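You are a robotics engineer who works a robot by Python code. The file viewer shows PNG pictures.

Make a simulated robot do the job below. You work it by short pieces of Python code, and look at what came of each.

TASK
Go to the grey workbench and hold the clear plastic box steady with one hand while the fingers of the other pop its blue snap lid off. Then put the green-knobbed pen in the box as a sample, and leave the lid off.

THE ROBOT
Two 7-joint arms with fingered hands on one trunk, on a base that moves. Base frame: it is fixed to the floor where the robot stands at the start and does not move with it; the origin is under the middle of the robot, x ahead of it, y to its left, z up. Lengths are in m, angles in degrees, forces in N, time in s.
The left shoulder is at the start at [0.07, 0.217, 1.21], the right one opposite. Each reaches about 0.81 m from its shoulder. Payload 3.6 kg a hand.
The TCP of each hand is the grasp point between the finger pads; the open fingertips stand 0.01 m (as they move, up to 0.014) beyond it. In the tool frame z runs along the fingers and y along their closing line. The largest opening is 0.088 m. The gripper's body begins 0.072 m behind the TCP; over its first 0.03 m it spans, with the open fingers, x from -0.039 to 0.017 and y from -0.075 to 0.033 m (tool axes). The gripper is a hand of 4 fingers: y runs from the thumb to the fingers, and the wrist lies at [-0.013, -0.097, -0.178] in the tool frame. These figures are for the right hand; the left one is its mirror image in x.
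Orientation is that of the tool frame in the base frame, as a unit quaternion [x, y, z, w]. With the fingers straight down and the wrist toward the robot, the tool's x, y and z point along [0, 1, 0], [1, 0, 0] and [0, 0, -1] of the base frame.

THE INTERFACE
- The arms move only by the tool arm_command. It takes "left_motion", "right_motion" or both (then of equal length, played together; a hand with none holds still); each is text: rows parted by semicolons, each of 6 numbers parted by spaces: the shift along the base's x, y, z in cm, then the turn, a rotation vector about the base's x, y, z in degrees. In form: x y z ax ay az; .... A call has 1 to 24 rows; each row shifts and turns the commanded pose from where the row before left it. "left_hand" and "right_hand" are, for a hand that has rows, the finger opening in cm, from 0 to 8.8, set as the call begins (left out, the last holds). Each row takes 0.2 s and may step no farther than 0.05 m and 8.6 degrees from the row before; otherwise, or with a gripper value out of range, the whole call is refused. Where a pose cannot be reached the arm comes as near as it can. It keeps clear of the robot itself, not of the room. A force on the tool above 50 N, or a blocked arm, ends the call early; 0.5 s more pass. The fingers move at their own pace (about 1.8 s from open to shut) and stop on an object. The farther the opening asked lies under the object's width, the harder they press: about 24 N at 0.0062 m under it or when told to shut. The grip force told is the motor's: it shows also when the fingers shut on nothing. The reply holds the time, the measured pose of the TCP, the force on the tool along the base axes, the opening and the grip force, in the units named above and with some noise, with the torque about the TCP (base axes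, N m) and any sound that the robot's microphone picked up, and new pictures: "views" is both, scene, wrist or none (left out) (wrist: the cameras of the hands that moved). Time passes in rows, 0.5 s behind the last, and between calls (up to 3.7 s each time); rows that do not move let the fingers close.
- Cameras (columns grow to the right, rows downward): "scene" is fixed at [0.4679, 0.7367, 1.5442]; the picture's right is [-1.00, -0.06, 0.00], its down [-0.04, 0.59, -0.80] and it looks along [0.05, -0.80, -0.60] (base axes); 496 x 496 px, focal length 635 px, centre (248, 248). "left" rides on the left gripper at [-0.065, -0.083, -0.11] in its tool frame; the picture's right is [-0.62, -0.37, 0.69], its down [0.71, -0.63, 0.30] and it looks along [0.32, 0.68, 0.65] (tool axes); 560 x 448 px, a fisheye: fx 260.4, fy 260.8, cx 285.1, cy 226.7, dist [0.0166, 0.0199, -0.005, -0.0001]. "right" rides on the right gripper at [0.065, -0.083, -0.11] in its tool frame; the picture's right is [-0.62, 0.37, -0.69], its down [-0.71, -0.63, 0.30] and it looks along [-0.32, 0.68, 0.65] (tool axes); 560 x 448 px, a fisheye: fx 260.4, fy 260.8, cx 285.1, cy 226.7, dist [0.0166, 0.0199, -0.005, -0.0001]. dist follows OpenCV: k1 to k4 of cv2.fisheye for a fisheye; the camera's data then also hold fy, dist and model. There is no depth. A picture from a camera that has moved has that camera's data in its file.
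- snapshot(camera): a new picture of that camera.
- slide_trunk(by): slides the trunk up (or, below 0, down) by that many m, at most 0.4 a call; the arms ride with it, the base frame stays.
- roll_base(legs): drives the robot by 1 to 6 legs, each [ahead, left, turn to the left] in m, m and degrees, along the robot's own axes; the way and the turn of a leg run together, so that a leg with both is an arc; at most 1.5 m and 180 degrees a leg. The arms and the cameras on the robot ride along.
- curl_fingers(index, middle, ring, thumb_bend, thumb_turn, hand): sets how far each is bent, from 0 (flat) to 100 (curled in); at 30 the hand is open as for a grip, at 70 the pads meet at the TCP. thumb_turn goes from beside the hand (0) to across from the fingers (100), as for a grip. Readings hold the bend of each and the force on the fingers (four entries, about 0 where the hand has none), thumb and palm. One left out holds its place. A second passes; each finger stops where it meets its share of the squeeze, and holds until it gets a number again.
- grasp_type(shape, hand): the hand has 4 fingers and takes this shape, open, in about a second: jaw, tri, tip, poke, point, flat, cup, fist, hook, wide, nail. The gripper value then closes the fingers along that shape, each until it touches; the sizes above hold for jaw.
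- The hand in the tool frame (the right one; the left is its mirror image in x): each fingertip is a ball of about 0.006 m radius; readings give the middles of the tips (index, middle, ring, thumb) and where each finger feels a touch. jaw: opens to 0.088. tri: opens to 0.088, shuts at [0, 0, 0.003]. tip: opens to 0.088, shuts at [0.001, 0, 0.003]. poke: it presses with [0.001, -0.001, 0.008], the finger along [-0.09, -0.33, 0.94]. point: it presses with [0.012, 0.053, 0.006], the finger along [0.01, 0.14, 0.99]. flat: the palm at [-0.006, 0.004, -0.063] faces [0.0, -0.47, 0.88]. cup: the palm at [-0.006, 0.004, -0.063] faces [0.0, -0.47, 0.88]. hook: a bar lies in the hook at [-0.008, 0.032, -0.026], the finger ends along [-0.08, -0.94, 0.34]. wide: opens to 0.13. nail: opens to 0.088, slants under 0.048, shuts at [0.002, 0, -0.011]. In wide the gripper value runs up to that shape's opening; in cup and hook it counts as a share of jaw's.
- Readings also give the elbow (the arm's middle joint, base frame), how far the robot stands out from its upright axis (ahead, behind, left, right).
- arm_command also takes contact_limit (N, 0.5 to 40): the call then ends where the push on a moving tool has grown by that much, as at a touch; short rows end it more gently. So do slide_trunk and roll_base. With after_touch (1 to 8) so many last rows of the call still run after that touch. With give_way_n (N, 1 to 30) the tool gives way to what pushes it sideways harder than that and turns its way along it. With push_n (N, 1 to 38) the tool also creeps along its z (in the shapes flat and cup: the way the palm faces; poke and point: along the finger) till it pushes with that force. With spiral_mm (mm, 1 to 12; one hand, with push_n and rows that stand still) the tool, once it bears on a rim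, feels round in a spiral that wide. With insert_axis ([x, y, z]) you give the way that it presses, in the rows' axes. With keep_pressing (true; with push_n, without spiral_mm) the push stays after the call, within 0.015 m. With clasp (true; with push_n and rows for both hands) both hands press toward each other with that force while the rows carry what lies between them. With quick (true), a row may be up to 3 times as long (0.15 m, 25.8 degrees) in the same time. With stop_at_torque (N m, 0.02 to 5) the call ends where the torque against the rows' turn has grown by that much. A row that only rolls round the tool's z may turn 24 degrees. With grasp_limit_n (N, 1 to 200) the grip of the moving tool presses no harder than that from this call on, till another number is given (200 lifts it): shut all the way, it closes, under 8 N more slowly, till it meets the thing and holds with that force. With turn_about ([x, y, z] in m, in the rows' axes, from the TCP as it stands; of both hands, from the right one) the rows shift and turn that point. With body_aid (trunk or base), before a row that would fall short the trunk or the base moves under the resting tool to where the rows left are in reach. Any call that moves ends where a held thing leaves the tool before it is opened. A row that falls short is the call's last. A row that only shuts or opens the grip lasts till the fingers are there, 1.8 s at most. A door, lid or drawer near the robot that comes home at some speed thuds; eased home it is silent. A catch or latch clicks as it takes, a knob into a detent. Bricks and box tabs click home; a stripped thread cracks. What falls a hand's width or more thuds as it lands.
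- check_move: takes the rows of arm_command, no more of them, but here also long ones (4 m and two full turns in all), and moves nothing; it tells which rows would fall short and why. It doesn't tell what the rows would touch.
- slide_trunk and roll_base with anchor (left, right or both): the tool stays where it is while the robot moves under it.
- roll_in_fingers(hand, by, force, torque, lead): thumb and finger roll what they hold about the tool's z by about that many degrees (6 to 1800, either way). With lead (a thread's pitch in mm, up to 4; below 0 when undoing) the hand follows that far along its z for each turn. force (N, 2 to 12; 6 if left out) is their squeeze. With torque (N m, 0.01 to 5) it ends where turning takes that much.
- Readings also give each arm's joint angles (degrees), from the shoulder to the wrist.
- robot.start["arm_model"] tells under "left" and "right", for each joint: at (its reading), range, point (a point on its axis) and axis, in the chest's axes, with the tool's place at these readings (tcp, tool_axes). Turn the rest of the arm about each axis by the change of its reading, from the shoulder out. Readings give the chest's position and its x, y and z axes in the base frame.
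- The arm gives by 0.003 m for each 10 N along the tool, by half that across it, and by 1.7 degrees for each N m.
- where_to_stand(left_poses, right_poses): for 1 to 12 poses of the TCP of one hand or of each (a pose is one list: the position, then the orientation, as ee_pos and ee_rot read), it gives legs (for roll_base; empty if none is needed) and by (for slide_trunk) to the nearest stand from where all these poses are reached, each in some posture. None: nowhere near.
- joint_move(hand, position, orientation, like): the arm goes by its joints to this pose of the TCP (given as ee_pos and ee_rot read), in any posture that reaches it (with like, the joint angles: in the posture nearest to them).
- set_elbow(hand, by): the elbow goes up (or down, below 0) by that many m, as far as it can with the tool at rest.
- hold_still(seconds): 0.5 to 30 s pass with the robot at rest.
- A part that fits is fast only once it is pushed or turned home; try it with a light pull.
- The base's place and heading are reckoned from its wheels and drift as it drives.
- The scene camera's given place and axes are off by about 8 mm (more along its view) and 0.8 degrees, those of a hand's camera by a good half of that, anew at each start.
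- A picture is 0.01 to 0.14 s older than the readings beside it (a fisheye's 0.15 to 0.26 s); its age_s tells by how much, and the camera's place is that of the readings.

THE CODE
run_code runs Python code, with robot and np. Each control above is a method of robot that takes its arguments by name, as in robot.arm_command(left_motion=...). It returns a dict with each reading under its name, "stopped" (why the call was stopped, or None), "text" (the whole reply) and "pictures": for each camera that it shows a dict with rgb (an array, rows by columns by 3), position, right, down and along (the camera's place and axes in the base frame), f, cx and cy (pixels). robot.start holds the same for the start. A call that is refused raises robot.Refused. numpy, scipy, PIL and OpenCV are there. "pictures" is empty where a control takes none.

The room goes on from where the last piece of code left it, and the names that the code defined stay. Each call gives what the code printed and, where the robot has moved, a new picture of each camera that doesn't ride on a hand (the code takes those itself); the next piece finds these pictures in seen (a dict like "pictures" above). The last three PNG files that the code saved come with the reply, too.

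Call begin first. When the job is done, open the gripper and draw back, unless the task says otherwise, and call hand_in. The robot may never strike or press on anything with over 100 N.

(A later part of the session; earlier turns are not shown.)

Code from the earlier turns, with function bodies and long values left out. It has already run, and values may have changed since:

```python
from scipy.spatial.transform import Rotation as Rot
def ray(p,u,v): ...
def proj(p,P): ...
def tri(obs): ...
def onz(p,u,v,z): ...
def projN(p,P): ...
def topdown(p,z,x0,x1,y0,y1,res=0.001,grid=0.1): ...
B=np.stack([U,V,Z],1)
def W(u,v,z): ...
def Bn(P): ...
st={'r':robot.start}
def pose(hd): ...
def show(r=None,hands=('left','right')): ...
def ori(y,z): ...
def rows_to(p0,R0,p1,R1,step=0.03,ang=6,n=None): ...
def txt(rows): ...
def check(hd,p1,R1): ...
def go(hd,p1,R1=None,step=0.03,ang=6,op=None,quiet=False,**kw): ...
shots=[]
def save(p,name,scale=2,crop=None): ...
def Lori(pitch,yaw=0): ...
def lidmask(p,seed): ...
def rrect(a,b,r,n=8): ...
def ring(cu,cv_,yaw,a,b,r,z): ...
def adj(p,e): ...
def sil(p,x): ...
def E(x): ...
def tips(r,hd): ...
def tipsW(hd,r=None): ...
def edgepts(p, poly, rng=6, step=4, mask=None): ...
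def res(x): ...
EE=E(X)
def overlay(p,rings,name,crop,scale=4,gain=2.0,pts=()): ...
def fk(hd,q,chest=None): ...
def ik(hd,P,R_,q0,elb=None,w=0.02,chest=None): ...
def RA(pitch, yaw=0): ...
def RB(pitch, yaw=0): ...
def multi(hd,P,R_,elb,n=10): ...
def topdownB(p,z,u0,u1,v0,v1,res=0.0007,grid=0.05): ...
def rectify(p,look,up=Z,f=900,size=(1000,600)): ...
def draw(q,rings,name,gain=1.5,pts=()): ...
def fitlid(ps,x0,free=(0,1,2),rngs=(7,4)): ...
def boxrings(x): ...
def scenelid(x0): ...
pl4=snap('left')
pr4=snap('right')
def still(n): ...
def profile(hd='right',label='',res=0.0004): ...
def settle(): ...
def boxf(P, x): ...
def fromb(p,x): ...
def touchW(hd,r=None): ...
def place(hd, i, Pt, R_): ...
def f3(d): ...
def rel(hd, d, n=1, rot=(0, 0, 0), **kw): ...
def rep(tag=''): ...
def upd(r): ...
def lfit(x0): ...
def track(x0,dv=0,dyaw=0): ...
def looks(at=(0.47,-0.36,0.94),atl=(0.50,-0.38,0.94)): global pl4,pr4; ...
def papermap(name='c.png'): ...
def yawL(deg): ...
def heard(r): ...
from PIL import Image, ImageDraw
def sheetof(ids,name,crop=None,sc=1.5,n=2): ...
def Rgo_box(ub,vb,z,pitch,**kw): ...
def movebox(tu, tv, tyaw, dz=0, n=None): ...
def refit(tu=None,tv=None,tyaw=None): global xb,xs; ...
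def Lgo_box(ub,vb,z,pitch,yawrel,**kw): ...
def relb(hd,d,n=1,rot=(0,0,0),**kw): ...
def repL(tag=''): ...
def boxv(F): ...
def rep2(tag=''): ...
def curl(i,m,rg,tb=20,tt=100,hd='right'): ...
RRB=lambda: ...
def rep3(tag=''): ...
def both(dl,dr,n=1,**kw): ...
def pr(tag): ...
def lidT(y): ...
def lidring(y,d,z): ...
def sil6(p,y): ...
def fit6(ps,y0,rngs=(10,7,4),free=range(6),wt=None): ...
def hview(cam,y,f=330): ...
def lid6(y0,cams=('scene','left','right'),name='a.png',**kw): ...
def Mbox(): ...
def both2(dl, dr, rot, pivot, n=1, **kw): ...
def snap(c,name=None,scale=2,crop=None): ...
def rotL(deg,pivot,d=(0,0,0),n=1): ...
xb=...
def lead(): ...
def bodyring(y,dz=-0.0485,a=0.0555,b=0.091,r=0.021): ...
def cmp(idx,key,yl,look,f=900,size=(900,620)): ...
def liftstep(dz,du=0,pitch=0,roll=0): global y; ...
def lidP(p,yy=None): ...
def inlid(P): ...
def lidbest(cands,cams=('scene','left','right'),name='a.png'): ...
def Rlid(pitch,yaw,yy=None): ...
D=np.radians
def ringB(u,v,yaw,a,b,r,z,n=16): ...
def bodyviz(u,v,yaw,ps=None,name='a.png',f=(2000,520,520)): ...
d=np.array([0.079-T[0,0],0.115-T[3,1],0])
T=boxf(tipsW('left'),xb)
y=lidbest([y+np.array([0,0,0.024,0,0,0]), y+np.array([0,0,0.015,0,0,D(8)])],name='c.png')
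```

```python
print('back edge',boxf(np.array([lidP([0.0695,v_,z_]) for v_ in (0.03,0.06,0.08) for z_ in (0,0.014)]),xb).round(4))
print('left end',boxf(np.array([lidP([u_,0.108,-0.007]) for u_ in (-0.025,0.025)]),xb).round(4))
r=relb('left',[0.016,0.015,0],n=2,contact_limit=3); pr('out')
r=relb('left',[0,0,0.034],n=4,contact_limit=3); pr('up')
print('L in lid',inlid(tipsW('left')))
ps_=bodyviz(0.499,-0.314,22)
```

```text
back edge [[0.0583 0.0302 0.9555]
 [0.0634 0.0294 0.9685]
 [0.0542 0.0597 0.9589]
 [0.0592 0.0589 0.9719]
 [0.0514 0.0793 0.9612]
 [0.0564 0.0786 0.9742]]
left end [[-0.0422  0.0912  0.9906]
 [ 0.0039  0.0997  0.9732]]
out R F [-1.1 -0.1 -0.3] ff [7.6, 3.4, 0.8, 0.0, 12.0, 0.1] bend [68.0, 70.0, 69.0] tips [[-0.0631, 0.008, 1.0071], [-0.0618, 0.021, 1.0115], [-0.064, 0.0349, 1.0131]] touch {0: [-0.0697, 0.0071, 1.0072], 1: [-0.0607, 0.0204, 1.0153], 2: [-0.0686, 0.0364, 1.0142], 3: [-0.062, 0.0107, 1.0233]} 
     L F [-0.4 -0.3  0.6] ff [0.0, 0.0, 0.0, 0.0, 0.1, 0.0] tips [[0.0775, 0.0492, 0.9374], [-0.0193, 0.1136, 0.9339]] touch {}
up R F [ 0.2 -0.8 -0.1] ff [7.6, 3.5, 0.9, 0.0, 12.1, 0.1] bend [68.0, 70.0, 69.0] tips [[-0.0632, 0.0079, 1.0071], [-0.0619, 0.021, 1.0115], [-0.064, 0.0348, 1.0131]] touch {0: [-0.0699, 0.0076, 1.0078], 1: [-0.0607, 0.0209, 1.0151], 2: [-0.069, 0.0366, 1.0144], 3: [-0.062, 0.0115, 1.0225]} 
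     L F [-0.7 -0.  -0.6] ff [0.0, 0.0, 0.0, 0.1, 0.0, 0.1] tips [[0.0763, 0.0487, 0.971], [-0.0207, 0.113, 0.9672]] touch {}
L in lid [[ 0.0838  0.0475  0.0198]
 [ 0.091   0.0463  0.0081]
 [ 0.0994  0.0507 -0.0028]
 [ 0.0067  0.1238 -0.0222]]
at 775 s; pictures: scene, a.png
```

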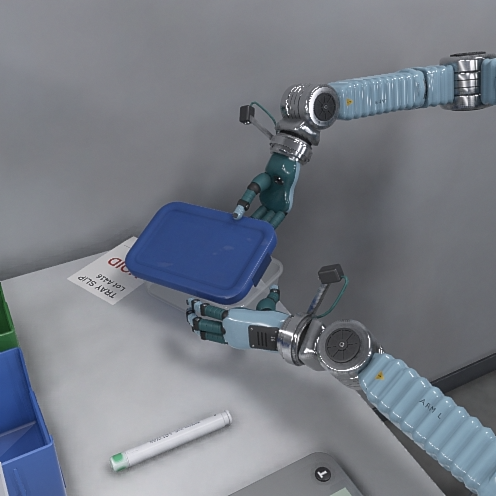

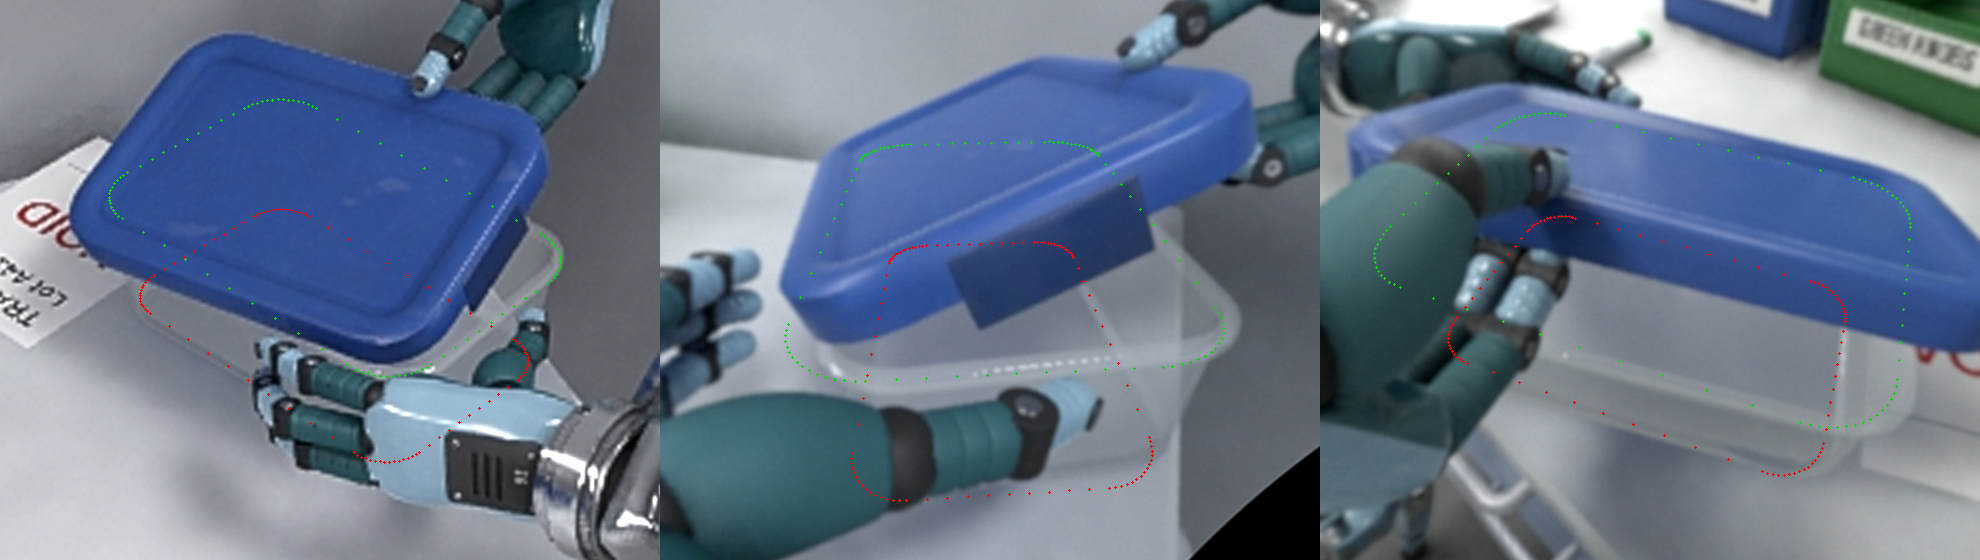

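```python
r=relb('left',[-0.010,0,-0.006],n=3,contact_limit=3); pr('in'); print('L in lid',inlid(tipsW('left')))
r=upd(robot.arm_command(right_motion=still(4),right_hand=2.0)); pr('open'); print(r['right_opening'])
y=lidbest([y.copy(), y+np.array([0,0,-0.003,0,0,D(-4)])],name=None)
print('R',inlid(tipsW('right'))); print('L',inlid(tipsW('left')))
c_,Rl=lidT(y); ud=Rl.apply([1,0,0]); ud[2]*=0.5; ud/=np.linalg.norm(ud)
for k in range(3):
    r=rel('right',ud*0.005,n=2); pr(f'adv{k}')
    if r['stopped'] or max(r['right_finger forces'])>2: break
r=upd(robot.hold_still(seconds=0.5))
y=lidbest([y.copy(), y+np.array([0.005,0,0,0,0,0])],name='c.png')
print('R',inlid(tipsW('right'))); print('L',inlid(tipsW('left')))
looks((0.47,-0.33,0.98),(0.50,-0.30,0.97))
```

```text
in R F [-0.   0.4  0.1] ff [7.7, 3.5, 1.0, 0.0, 12.1, 0.0] bend [68.0, 70.0, 69.0] tips [[-0.0632, 0.008, 1.0072], [-0.062, 0.021, 1.0116], [-0.0642, 0.0349, 1.0131]] touch {0: [-0.069, 0.0078, 1.007], 1: [-0.0603, 0.0209, 1.0153], 2: [-0.0696, 0.0372, 1.0138], 3: [-0.0613, 0.0109, 1.0232]} 
     L F [-0.4 -0.4 -0.8] ff [0.0, 0.0, 0.0, 0.0, 0.0, 0.1] tips [[0.0676, 0.0505, 0.9646], [-0.0294, 0.1148, 0.9608]] touch {}
L in lid [[ 0.0784  0.0498  0.0106]
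 [ 0.0856  0.0486 -0.0011]
 [ 0.0939  0.0529 -0.012 ]
 [ 0.0012  0.126  -0.0314]]
open R F [-0.3  0.2 -0.7] ff [0.2, 0.1, 0.0, 0.1, 0.1, 0.0] bend [62.0, 64.0, 64.0] tips [[-0.0631, 0.009, 1.0016], [-0.0625, 0.0225, 1.0061], [-0.0653, 0.0372, 1.0074]] touch {} 
     L F [ 0.5 -0.9 -0.4] ff [0.0, 0.1, 0.0, 0.0, 0.0, 0.0] tips [[0.0676, 0.0503, 0.9644], [-0.0292, 0.1148, 0.9608]] touch {}
0.0195
lid [ 0.5082 -0.3224  0.9746] [31.2  6.5 18.9] [54, 120, 137] 0.61
lid [ 0.5083 -0.3225  0.9745] [31.2  6.5 18.9] [54, 121, 138] 0.61
best [ 0.5082 -0.3224  0.9746] [31.2  6.5 18.9]
R [[-0.0628  0.0321  0.0034]
 [-0.0613  0.0459  0.007 ]
 [-0.0619  0.0608  0.0064]
 [-0.0693  0.0353  0.0317]]
L [[ 0.0779  0.0503  0.01  ]
 [ 0.0848  0.0491 -0.0018]
 [ 0.0929  0.0535 -0.013 ]
 [-0.0001  0.1269 -0.0298]]
adv0 R F [-0.3 -0.7 -1.3] ff [0.3, 0.0, 0.1, 0.0, 0.0, 0.1] bend [62.0, 64.0, 64.0] tips [[-0.0575, 0.0105, 1.0005], [-0.057, 0.0241, 1.005], [-0.0598, 0.0387, 1.0063]] touch {} 
     L F [0.  0.3 0. ] ff [0.1, 0.1, 0.0, 0.1, 0.0, 0.1] tips [[0.0676, 0.0503, 0.9644], [-0.0292, 0.1148, 0.9608]] touch {}
adv1 R F [ 0.4  0.  -1.1] ff [0.0, 0.2, 0.0, 0.1, 0.0, 0.0] bend [64.0, 64.0, 64.0] tips [[-0.0539, 0.0116, 1.0018], [-0.0539, 0.0263, 1.0038], [-0.0567, 0.041, 1.0051]] touch {} 
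     L F [0.3 1.1 0.2] ff [0.3, 0.0, 0.0, 0.0, 0.0, 0.0] tips [[0.0676, 0.0503, 0.9645], [-0.0293, 0.1145, 0.9607]] touch {0: [0.063, 0.0491, 0.9667]}
adv2 R F [-0.7  0.1 -0.6] ff [0.0, 0.1, 0.0, 0.1, 0.0, 0.0] bend [65.0, 64.0, 64.0] tips [[-0.0486, 0.0126, 1.0021], [-0.0483, 0.0269, 1.0026], [-0.0511, 0.0415, 1.0039]] touch {} 
     L F [-0.3  0.   0.3] ff [0.4, 0.1, 0.0, 0.0, 0.1, 0.0] tips [[0.0676, 0.0476, 0.9655], [-0.031, 0.1124, 0.961]] touch {}
lid [ 0.5126 -0.3223  0.9725] [32.   6.3 20.4] [56, 107, 144] 0.78
lid [ 0.5125 -0.3223  0.9725] [32.   6.3 20.4] [56, 104, 146] 0.77
best [ 0.5126 -0.3223  0.9725] [32.   6.3 20.4]
R [[-0.0528  0.0367  0.0077]
 [-0.0501  0.0507  0.0076]
 [-0.0506  0.0656  0.0072]
 [-0.0588  0.04    0.0321]]
L [[ 0.073   0.0491  0.0143]
 [ 0.079   0.0487  0.0013]
 [ 0.0874  0.0531 -0.0096]
 [-0.0043  0.1275 -0.0285]]
at 780 s; pictures: scene, c.png, b.png, a.png
```

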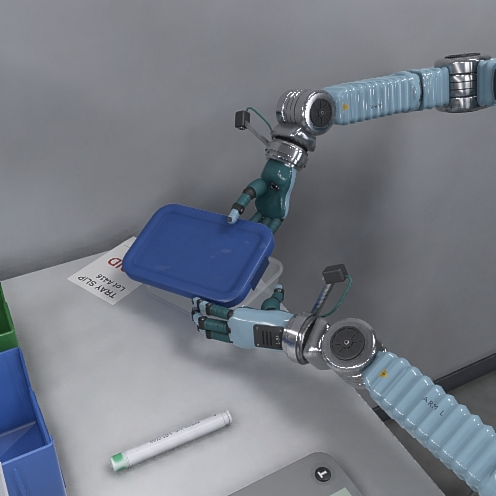

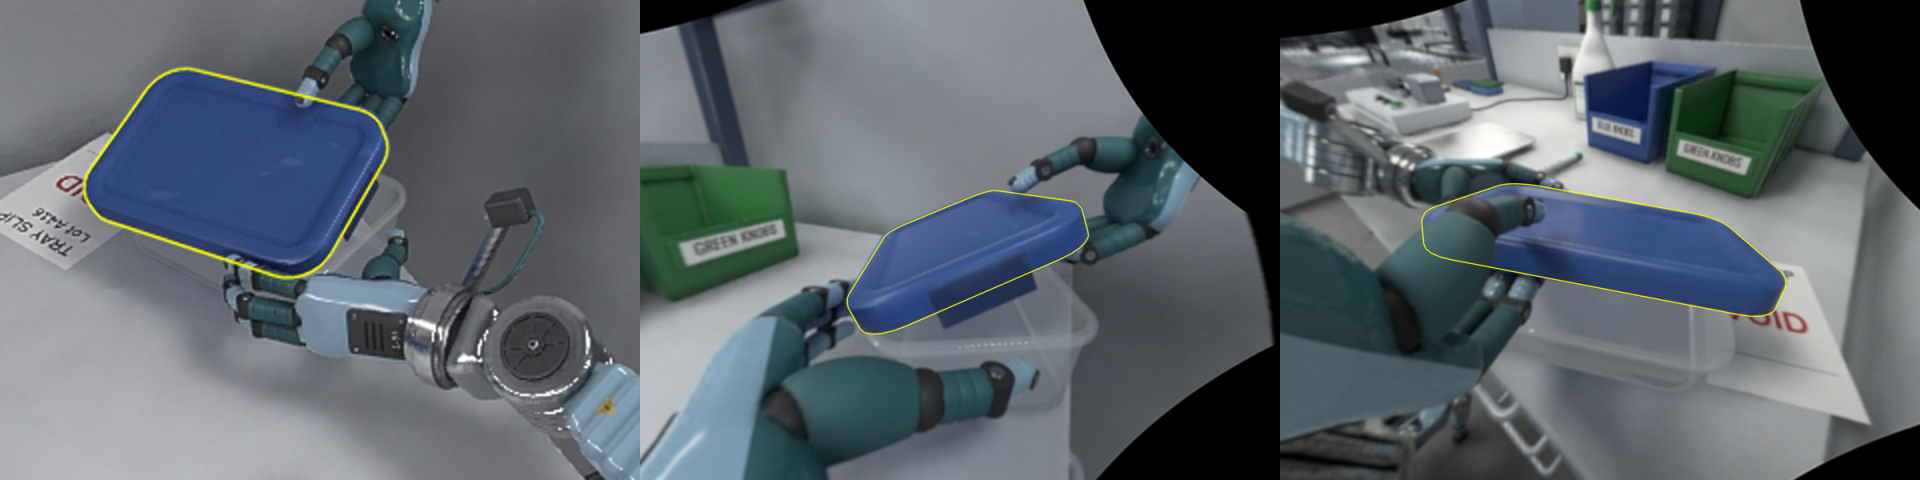

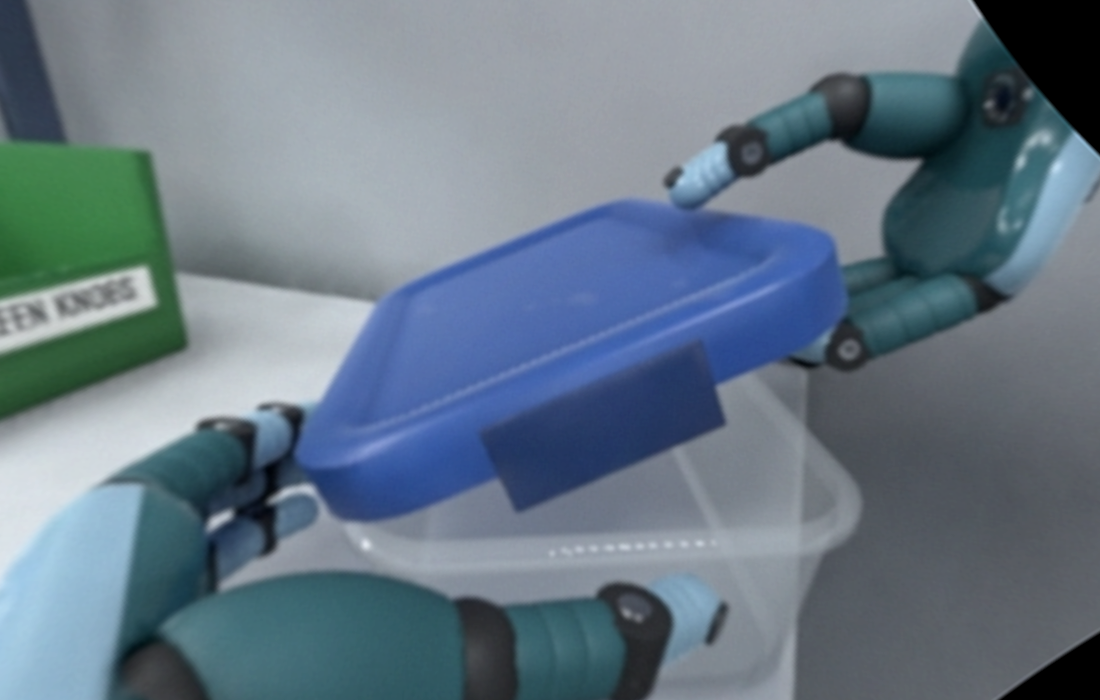

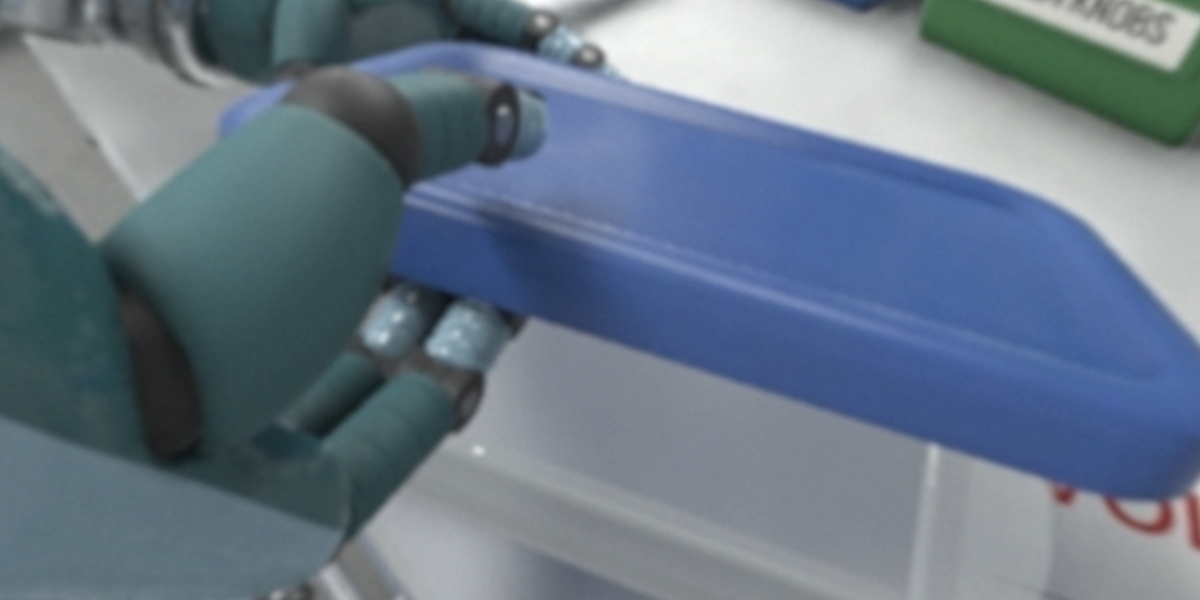

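```python
r=upd(robot.arm_command(right_motion=still(6),right_hand=0,grasp_limit_n=18)); pr('pinch'); print(r['right_opening'],r['right_grip_force'])
r=upd(robot.hold_still(seconds=0.5)); pr('still'); print(r['right_opening'],r['right_grip_force'])
y=lidbest([y.copy(), y+np.array([0,0,0.01,0,0,D(-8)]), y+np.array([0,0,0.005,0,0,D(-3)])],name='c.png')
print('R',inlid(tipsW('right'))); print('L',inlid(tipsW('left')))
looks((0.47,-0.33,0.98),(0.50,-0.30,0.97))
```

```text
pinch R F [ 0.9  0.4 -0.8] ff [12.4, 4.1, 2.5, 0.0, 16.8, 0.0] bend [70.0, 71.0, 71.0] tips [[-0.0471, 0.0089, 1.0094], [-0.0471, 0.0246, 1.0104], [-0.05, 0.0389, 1.0127]] touch {0: [-0.0642, 0.0083, 1.0066], 1: [-0.0465, 0.0235, 1.0139], 2: [-0.0482, 0.0383, 1.0166], 3: [-0.0537, 0.0136, 1.0217]} 
     L F [-0.6 -0.5  0.1] ff [0.0, 0.0, 0.1, 0.0, 0.1, 0.1] tips [[0.0674, 0.0476, 0.9655], [-0.0312, 0.1124, 0.961]] touch {}
0.0029 17.9
still R F [ 0.6 -0.2 -1. ] ff [14.1, 4.1, 3.7, 0.0, 19.3, 0.0] bend [70.0, 71.0, 70.0] tips [[-0.0466, 0.0063, 1.0095], [-0.0471, 0.0246, 1.0104], [-0.05, 0.0389, 1.0127]] touch {0: [-0.0638, 0.0049, 1.0067], 1: [-0.0456, 0.0253, 1.0141], 2: [-0.0489, 0.0379, 1.0163], 3: [-0.0528, 0.0138, 1.0222]} 
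     L F [-0.2  0.3  0.7] ff [0.1, 0.0, 0.1, 0.0, 0.1, 0.1] tips [[0.0674, 0.0476, 0.9656], [-0.0312, 0.1124, 0.9611]] touch {}
0.0021 18.3
lid [ 0.5156 -0.3247  0.9822] [29.2  9.5 12.9] [62, 100, 163] 0.69
lid [ 0.5156 -0.3219  0.9787] [27.3  6.  13.9] [42, 70, 121] 1.2
lid [ 0.5156 -0.3218  0.9787] [27.1  6.  13.9] [42, 71, 120] 1.19
best [ 0.5156 -0.3247  0.9822] [29.2  9.5 12.9]
R [[-0.0523  0.0324  0.0108]
 [-0.0505  0.0506  0.0091]
 [-0.0518  0.0653  0.0086]
 [-0.0524  0.0411  0.0216]]
L [[ 0.0732  0.0537 -0.0095]
 [ 0.0775  0.0525 -0.0232]
 [ 0.0842  0.0563 -0.0354]
 [-0.0118  0.1269 -0.0463]]
at 783 s; pictures: scene, c.png, b.png, a.png
```

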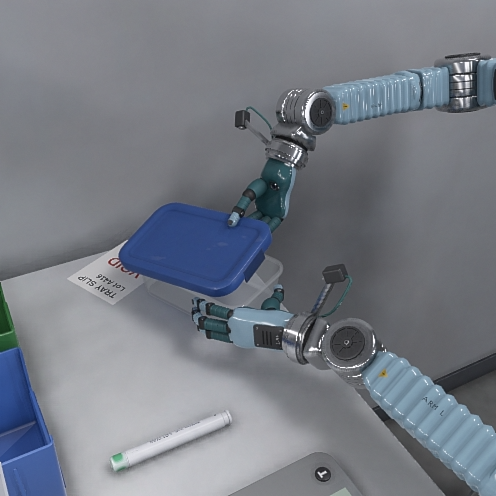

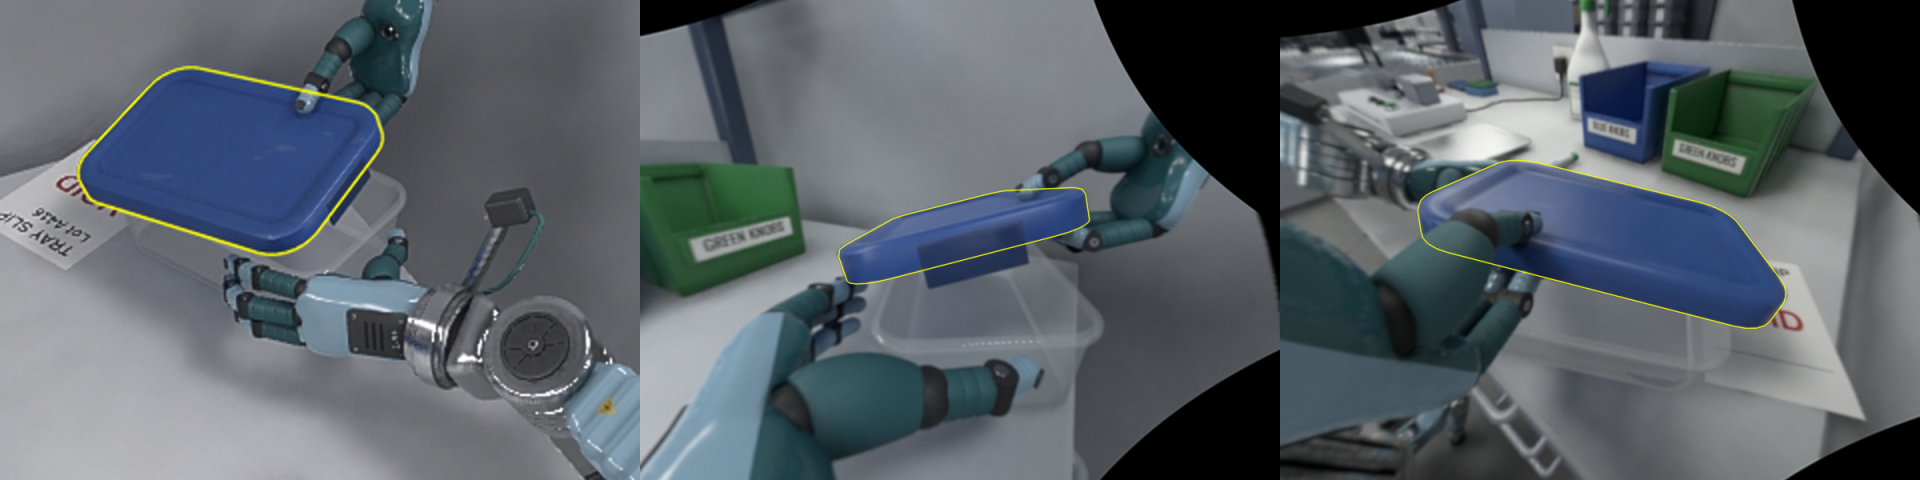

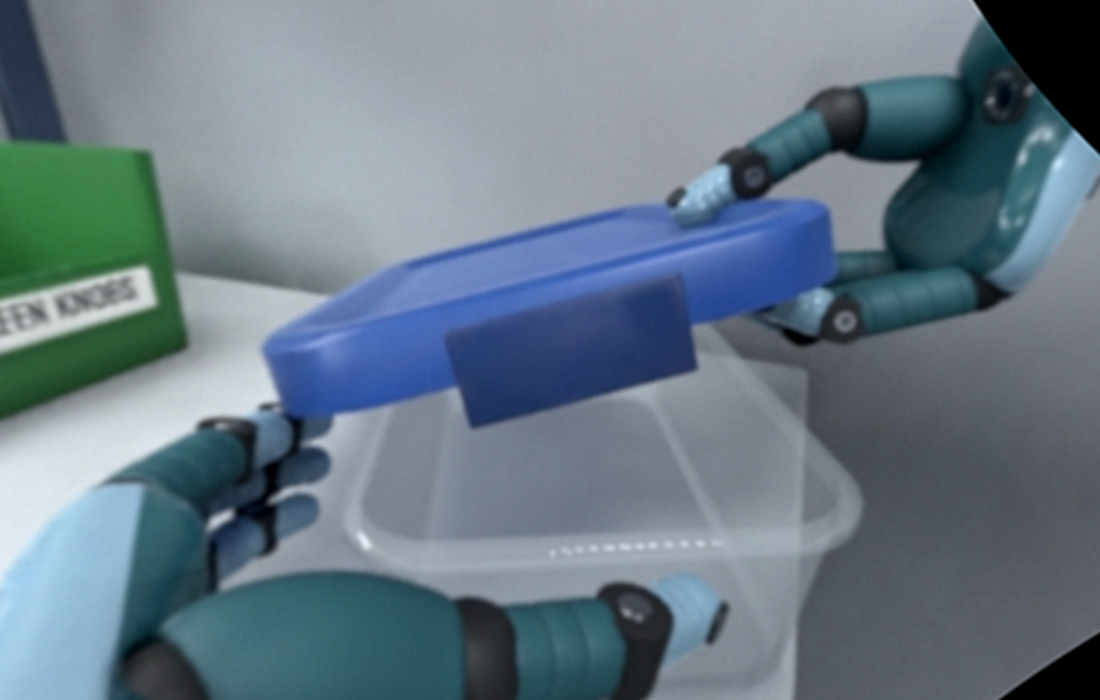

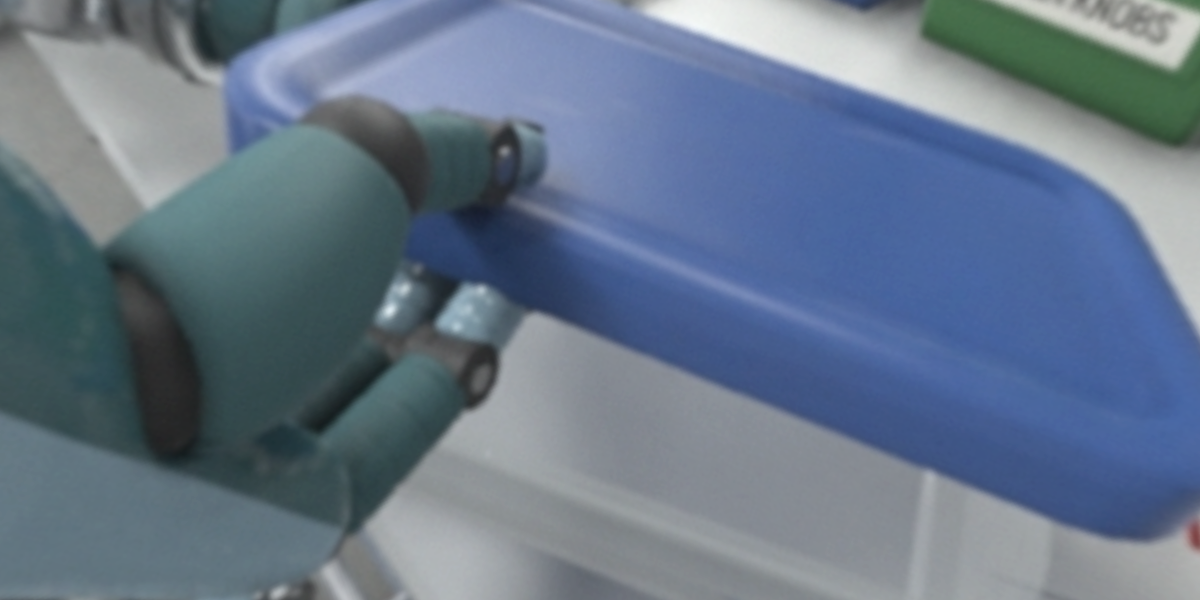

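```python
ps_=[adj(snap('scene'),EE['S']),adj(pl4,EE['L']),adj(pr4,EE['R'])]
def bodyviz(u,v,yaw,ps=None,name='a.png',f=(2000,520,520),zr=0.957):
    ps=ps or [adj(snap('scene'),EE['S']),adj(snap('left'),EE['L']),adj(snap('right'),EE['R'])]
    ims=[]
    for p,ff in zip(ps,f):
        q=rectify(p,W(u,v,0.93),f=ff,size=(660,560))
        ims.append(np.array(draw(q,[(ringB(u,v,yaw,0.0555,0.091,0.021,0.901),(255,0,0)),(ringB(u,v,yaw,0.065,0.100,0.026,zr),(0,220,0))],None,gain=1.5)))
    Image.fromarray(np.hstack(ims)).save(name); return ps
bodyviz(0.499,-0.3145,27,ps_); print(st['r']['clock'])
```

```text
782.5
at 783 s; pictures: a.png
```

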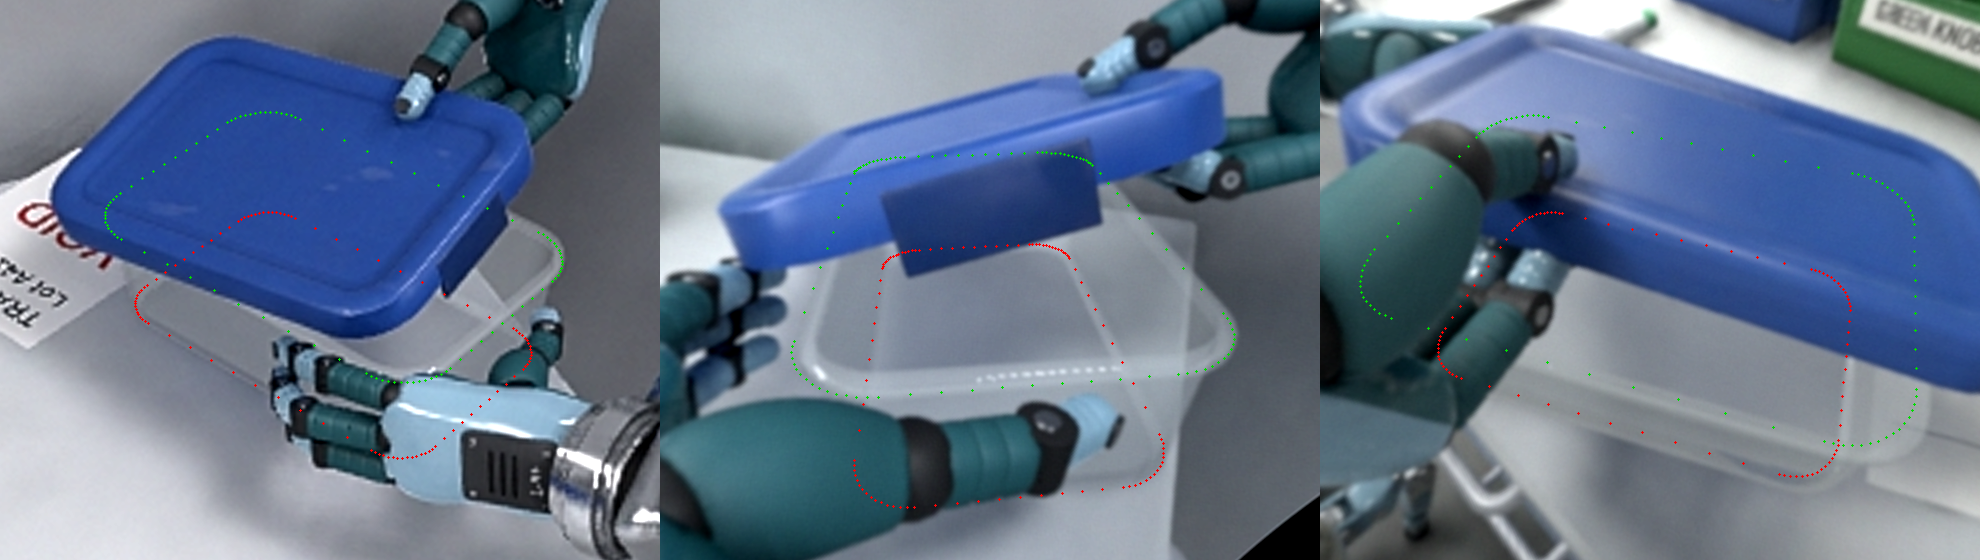

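```python
xb[:3]=[0.498,-0.3155,D(26)]
T=boxf(tipsW('left'),xb); print(T.round(4))
r=relb('left',[0,0,0.937-T[0,2]],n=3); pr('down')
T=boxf(tipsW('left'),xb)
r=relb('left',[0.0605-T[0,0],0.098-T[3,1],0],n=4); pr('in')
# lift & level the lid
c_,Rl=lidT(y); Rw=Rot.from_euler('z',y[3])*Rl.inv(); rv=np.degrees(Rw.as_rotvec()); print(rv)
r=rel('right',[0,0,0.035],n=5,rot=rv*0.8,grasp_limit_n=13); pr('lift'); print(r['right_opening'],r['right_grip_force'])
y=lidbest([np.array([0.516,-0.324,1.03,D(29),D(2),D(3)]), np.array([0.516,-0.324,1.025,D(29),D(4),D(8)])],name='c.png')
print('R',inlid(tipsW('right')))
```

```text
[[ 0.0788  0.0438  0.9656]
 [ 0.0798  0.0449  0.9513]
 [ 0.0834  0.051   0.9388]
 [-0.015   0.1153  0.9611]]
down R F [-0.  -0.7  0. ] ff [12.2, 3.5, 1.5, 0.0, 15.5, 0.0] bend [70.0, 71.0, 71.0] tips [[-0.0382, 0.017, 1.0083], [-0.037, 0.0288, 1.0106], [-0.0392, 0.0432, 1.0148]] touch {0: [-0.0564, 0.0172, 1.0059], 1: [-0.0359, 0.0279, 1.0143], 2: [-0.0386, 0.041, 1.0195], 3: [-0.0434, 0.0195, 1.0219]} 
     L F [-0.4  0.4 -0.9] ff [0.0, 0.0, 0.1, 0.1, 0.0, 0.0] tips [[0.0771, 0.0449, 0.9349], [-0.0147, 0.1151, 0.9312]] touch {}
in R F [ 0.1 -0.7  0.4] ff [13.2, 2.9, 1.6, 0.1, 16.4, 0.1] bend [70.0, 71.0, 71.0] tips [[-0.0384, 0.0167, 1.008], [-0.0367, 0.0284, 1.0108], [-0.0394, 0.043, 1.0145]] touch {0: [-0.0566, 0.0178, 1.0059], 1: [-0.0359, 0.027, 1.0135], 2: [-0.0374, 0.041, 1.0179], 3: [-0.0443, 0.0188, 1.0218]} 
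     L F [ 1.5  0.7 -0.8] ff [0.2, 0.0, 0.0, 0.0, 0.1, 0.0] tips [[0.0616, 0.027, 0.937], [-0.0311, 0.0985, 0.9329]] touch {}
[ -2.0149 -15.8881  -0.    ]
lift R F [-0.1 -0.1 -0.2] ff [10.1, 2.1, 1.3, 0.1, 12.5, 0.0] bend [70.0, 70.0, 71.0] tips [[-0.036, 0.0164, 1.0461], [-0.0355, 0.0292, 1.047], [-0.0383, 0.0432, 1.0472]] touch {0: [-0.036, 0.0169, 1.049], 1: [-0.0349, 0.0284, 1.0503], 2: [-0.0382, 0.044, 1.0527], 3: [-0.0442, 0.021, 1.0572]} 
     L F [0.5 0.1 0. ] ff [0.0, 0.0, 0.0, 0.1, 0.0, 0.1] tips [[0.0619, 0.0273, 0.9369], [-0.0308, 0.0988, 0.9328]] touch {}
0.0027 13.4
lid [ 0.5188 -0.3211  1.0295] [31.6  6.3  2.6] [74, 76, 110] 0.72
lid [ 0.5188 -0.3211  1.0295] [31.6  6.3  2.6] [75, 75, 107] 0.67
best [ 0.5188 -0.3211  1.0295] [31.6  6.3  2.6]
R [[-0.0496  0.0371  0.0103]
 [-0.0479  0.0498  0.0099]
 [-0.0492  0.0639  0.0085]
 [-0.0508  0.0421  0.0215]]
at 786 s; pictures: scene, c.png
```

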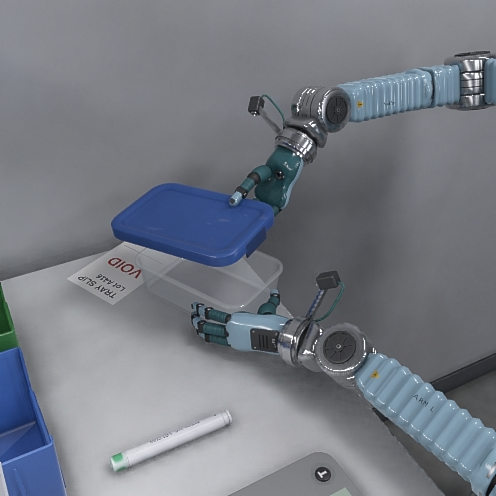

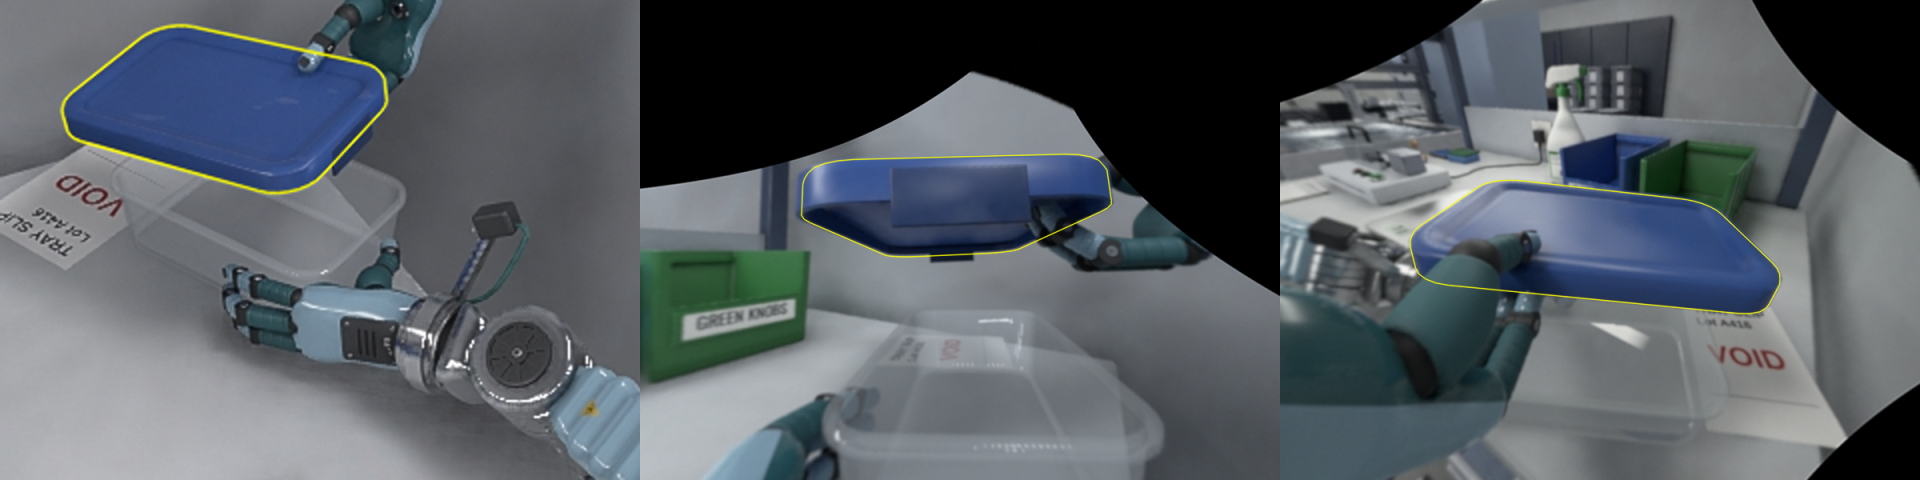

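```python
ps=adj(snap('scene'),EE['S'])
a=topdownB(ps,0.9005,0.36,0.80,-0.54,0.12,0.0006)
b=topdownB(ps,0.917,0.36,0.80,-0.10,0.12,0.0006)
Image.fromarray(np.hstack([b,a])).save('a.png')
# first pictures for comparison
print([ (i,c) for i,(c,p) in enumerate(shots[:25])])
print(st['r']['robot x, y, heading'], Bn(np.array(st['r']['chest position'])), st['r']['right_joint angles'], st['r']['left_joint angles'], st['r']['trunk travel left (down, up)'])
```

```text
[(0, 'left'), (1, 'left'), (2, 'left'), (3, 'left'), (4, 'left'), (5, 'left'), (6, 'left'), (7, 'left'), (8, 'left'), (9, 'scene'), (10, 'left'), (11, 'left'), (12, 'left'), (13, 'scene'), (14, 'right'), (15, 'left'), (16, 'right'), (17, 'left'), (18, 'right'), (19, 'left'), (20, 'right'), (21, 'left'), (22, 'right'), (23, 'scene'), (24, 'scene')]
[-0.0568, 0.0773, -0.1] [-0.005   0.099   1.2104] [53.8, 56.0, -57.2, 102.1, -92.1, 42.2, -19.7] [29.6, 24.1, -54.0, 88.6, -18.2, -18.2, 138.7] [-0.701, 0.239]
at 786 s; pictures: a.png
```

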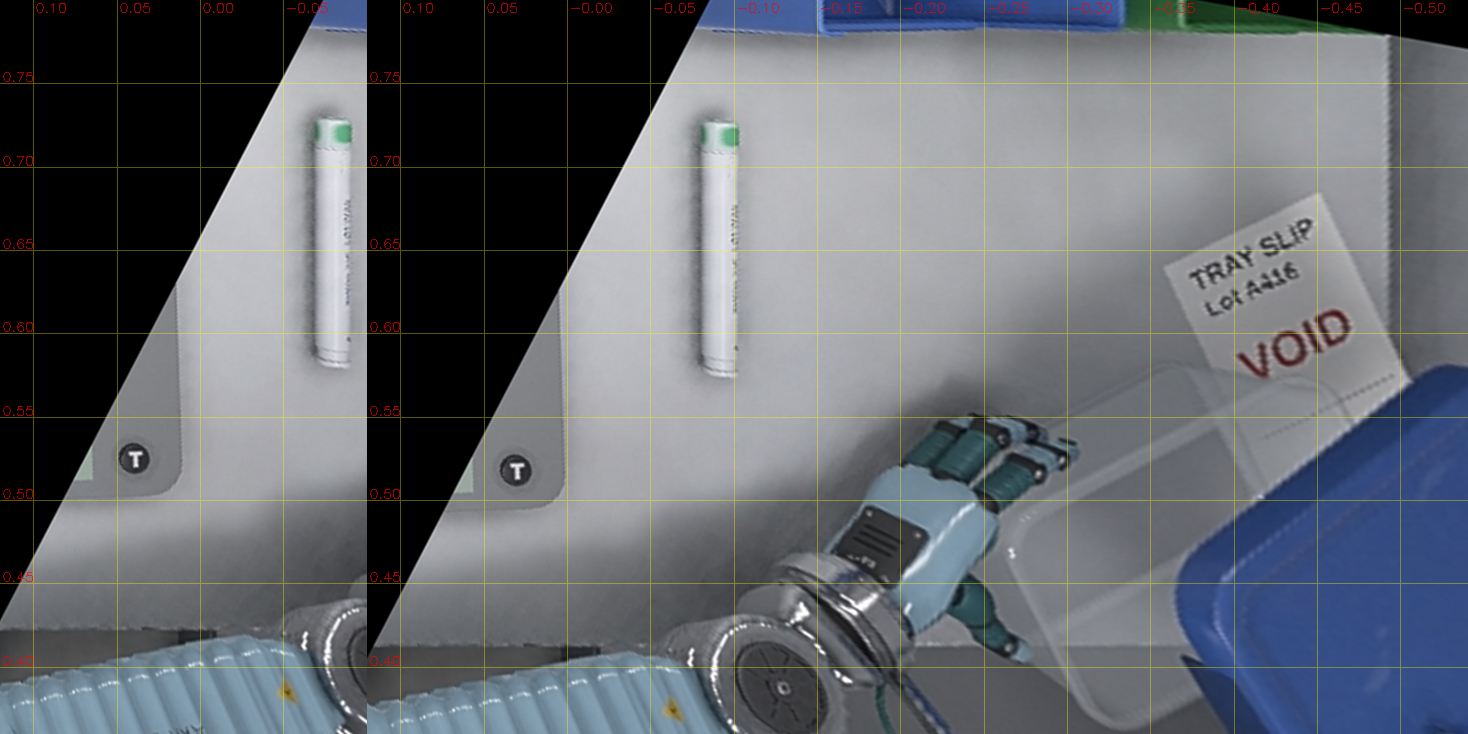

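```python
p0=adj(robot.start['pictures']['scene'],EE['S'])
a=topdownB(p0,0.9005,0.38,0.70,-0.56,-0.16,0.0004)
Image.fromarray(a).save('b.png')
```

```text
at 786 s; pictures: b.png
```

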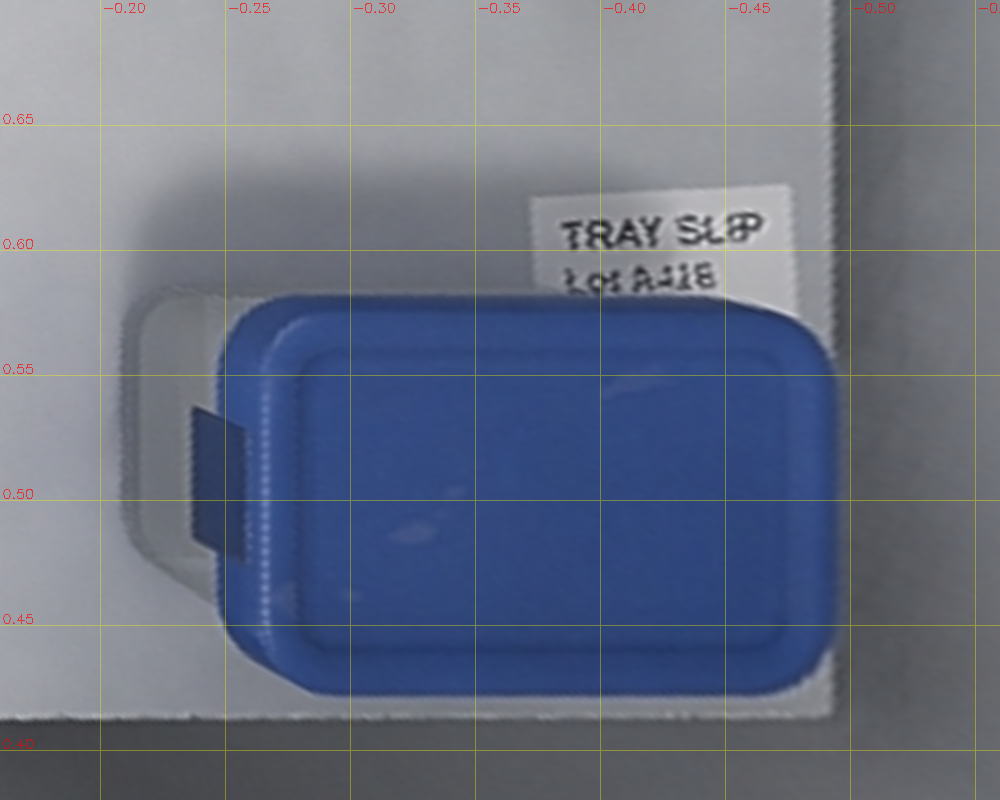

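```python
Bm=Rot.from_matrix(B)
def grip_rel():
    global GP,GR
    P,R_=pose('right'); c,Rl=lidT(y); GP=Rl.inv().apply(Bn(P)-c); GR=Rl.inv()*Bm.inv()*R_
def hand_for(yy):
    c,Rl=lidT(np.array(yy)); return B@(c+Rl.apply(GP)), Bm*Rl*GR
grip_rel(); print('GP',GP.round(4),'axes in lid',GR.as_matrix().round(2))
for psi in (0,10,20,30):
    P,R_=hand_for([0.46,-0.092,0.912,D(psi),0,0]); print(psi,Bn(P).round(3)); check('right',P,R_)
PL,RL=pose('left'); print(Bn(PL),'cam',Bn(PL+RL.apply([-0.065,-0.083,-0.11])),'elbow',Bn(np.array(st['r']['left_elbow'])))
check('left',W(0.49,0.14,1.04),RL)
```

```text
GP [-0.0527  0.0423  0.0149] axes in lid [[-0.18  0.08  0.98]
 [-0.98 -0.11 -0.17]
 [ 0.09 -0.99  0.1 ]]
0 [ 0.407 -0.05   0.927]
right hand would fall short: row 5, 6, 7, 8 (row 5: the arm would meet the other arm; short by 0.01 m and 1.0 degrees; the last pose is in reach with the trunk moved by 0.05 m; with body_aid the robot looks for a place from which the rows are in reach)
right fingertips at the last pose, as now bent (base frame): [[0.379, 0.167, 0.922], [0.374, 0.179, 0.921], [0.365, 0.191, 0.92], [0.375, 0.171, 0.933]]
10 [ 0.401 -0.06   0.927]
right hand would fall short: row 5, 6, 7, 8 (row 5: joint 5 at its end (1 is at the shoulder); short by 0.003 m and 0.0 degrees; the last pose is in reach with the trunk moved by 0.05 m; with body_aid the robot looks for a place from which the rows are in reach)
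right fingertips at the last pose, as now bent (base frame): [[0.378, 0.156, 0.922], [0.372, 0.167, 0.921], [0.361, 0.177, 0.92], [0.374, 0.159, 0.933]]
20 [ 0.396 -0.07   0.927]
right hand would fall short: row 5, 6, 7 (row 5: the arm would meet the other arm; short by 0.013 m and 1.0 degrees; the last pose is in reach with the trunk moved by 0.05 m; with body_aid the robot looks for a place from which the rows are in reach)
right fingertips at the last pose, as now bent (base frame): [[0.38, 0.145, 0.922], [0.372, 0.155, 0.921], [0.36, 0.163, 0.92], [0.375, 0.148, 0.934]]
30 [ 0.393 -0.082  0.927]
right hand would fall short: row 6, 7 (row 6: the arm would meet the other arm; short by 0.034 m and 1.0 degrees; the last pose is in reach with the trunk moved by 0.05 m; with body_aid the robot looks for a place from which the rows are in reach)
right fingertips at the last pose, as now bent (base frame): [[0.384, 0.135, 0.922], [0.374, 0.143, 0.921], [0.361, 0.149, 0.92], [0.379, 0.136, 0.934]]
[ 0.4846 -0.2536  0.9318] cam [ 0.4199 -0.1485  1.0212] elbow [0.3358 0.248  0.9886]
every row is in reach
left fingertips at the last pose, as now bent (base frame): [[0.399, 0.397, 1.045], [0.399, 0.4, 1.031], [0.396, 0.405, 1.018], [0.289, 0.358, 1.04]]
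at 786 s; pictures: scene
```

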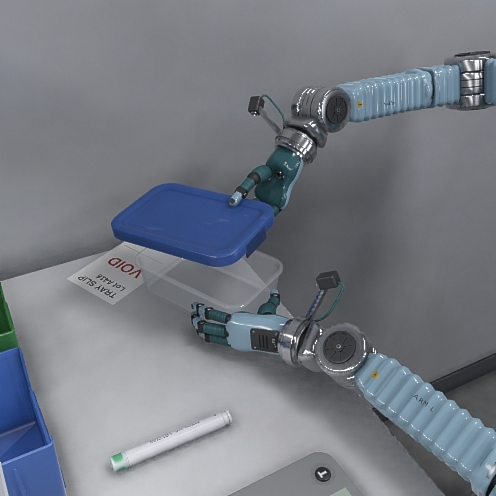

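```python
r=relb('left',[0.014,0.016,0.004],n=2,contact_limit=4); pr('off')
r=rel('left',[0.0,0.06,0.022],n=3); 
r=rel('left',[0.0,0.09,0.04],n=3); 
r=go('left',W(0.49,0.14,1.05),step=0.035); print('elbow',Bn(np.array(r['left_elbow'])))
pr('parked'); print(r['right_opening'],r['right_grip_force'])
for psi in (5,12,20):
    P,R_=hand_for([0.46,-0.092,0.912,D(psi),0,0]); print(psi,Bn(P).round(3)); check('right',P,R_)
ps_=bodyviz(0.498,-0.316,26,f=(2000,1400,600))
```

```text
off R F [-1.1  0.6  0.4] ff [10.0, 2.1, 1.4, 0.0, 12.4, 0.0] bend [70.0, 70.0, 71.0] tips [[-0.0358, 0.0165, 1.0462], [-0.0354, 0.0293, 1.0471], [-0.0382, 0.0433, 1.0473]] touch {0: [-0.0365, 0.0168, 1.0489], 1: [-0.0345, 0.0282, 1.0506], 2: [-0.0375, 0.0436, 1.0531], 3: [-0.0443, 0.021, 1.0572]} 
     L F [-0.4 -0.6 -0.9] ff [0.0, 0.0, 0.1, 0.0, 0.0, 0.0] tips [[0.0747, 0.0445, 0.9412], [-0.0174, 0.1159, 0.937]] touch {}
t 793.5 stopped: None
  left uvz [0.4902 0.1396 1.0481] y [ 0.98 -0.19  0.  ] z [-0.18 -0.95 -0.24] F [0.1 0.8 0.1] T [-0.01  0.03 -0.03] open 0.1024 grip 0.1
      elbow [0.13  0.451 1.026] q [-42.3, 30.6, 40.8, 131.3, 106.3, -43.5, 23.9] ff [0.0, 0.0, 0.0, 0.1, 0.0, 0.1] bend [25.0, 24.0, 24.0, 4.0, 99.0]
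   right_touch [[0.0042, 0.0011, 0.0048], [-0.0083, 0.0013, 0.0039], [-0.0231, -0.0006, -0.0001], [0.0001, -0.0061, -0.0055]]
elbow [0.1302 0.4511 1.0259]
parked R F [-0.3 -0.2 -0.4] ff [9.6, 2.0, 1.6, 0.0, 11.8, 0.0] bend [70.0, 70.0, 71.0] tips [[-0.037, 0.0148, 1.0459], [-0.0357, 0.0286, 1.0468], [-0.0385, 0.0426, 1.047]] touch {0: [-0.0351, 0.0156, 1.0503], 1: [-0.0349, 0.0281, 1.0501], 2: [-0.0377, 0.0432, 1.052], 3: [-0.0453, 0.0205, 1.0571]} 
     L F [0.4 0.6 0.1] ff [0.0, 0.0, 0.0, 0.1, 0.0, 0.1] tips [[0.2386, 0.3783, 1.0535], [0.1466, 0.4499, 1.0491]] touch {}
0.0015 12.9
5 [ 0.404 -0.054  0.927]
every row is in reach
right fingertips at the last pose, as now bent (base frame): [[0.378, 0.161, 0.923], [0.372, 0.174, 0.922], [0.362, 0.184, 0.921], [0.374, 0.166, 0.935]]
12 [ 0.4   -0.062  0.927]
every row is in reach
right fingertips at the last pose, as now bent (base frame): [[0.379, 0.153, 0.923], [0.371, 0.165, 0.922], [0.36, 0.174, 0.921], [0.373, 0.157, 0.935]]
20 [ 0.396 -0.07   0.927]
every row is in reach
right fingertips at the last pose, as now bent (base frame): [[0.381, 0.145, 0.923], [0.372, 0.156, 0.922], [0.359, 0.163, 0.921], [0.375, 0.148, 0.935]]
at 794 s; pictures: scene, a.png
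```

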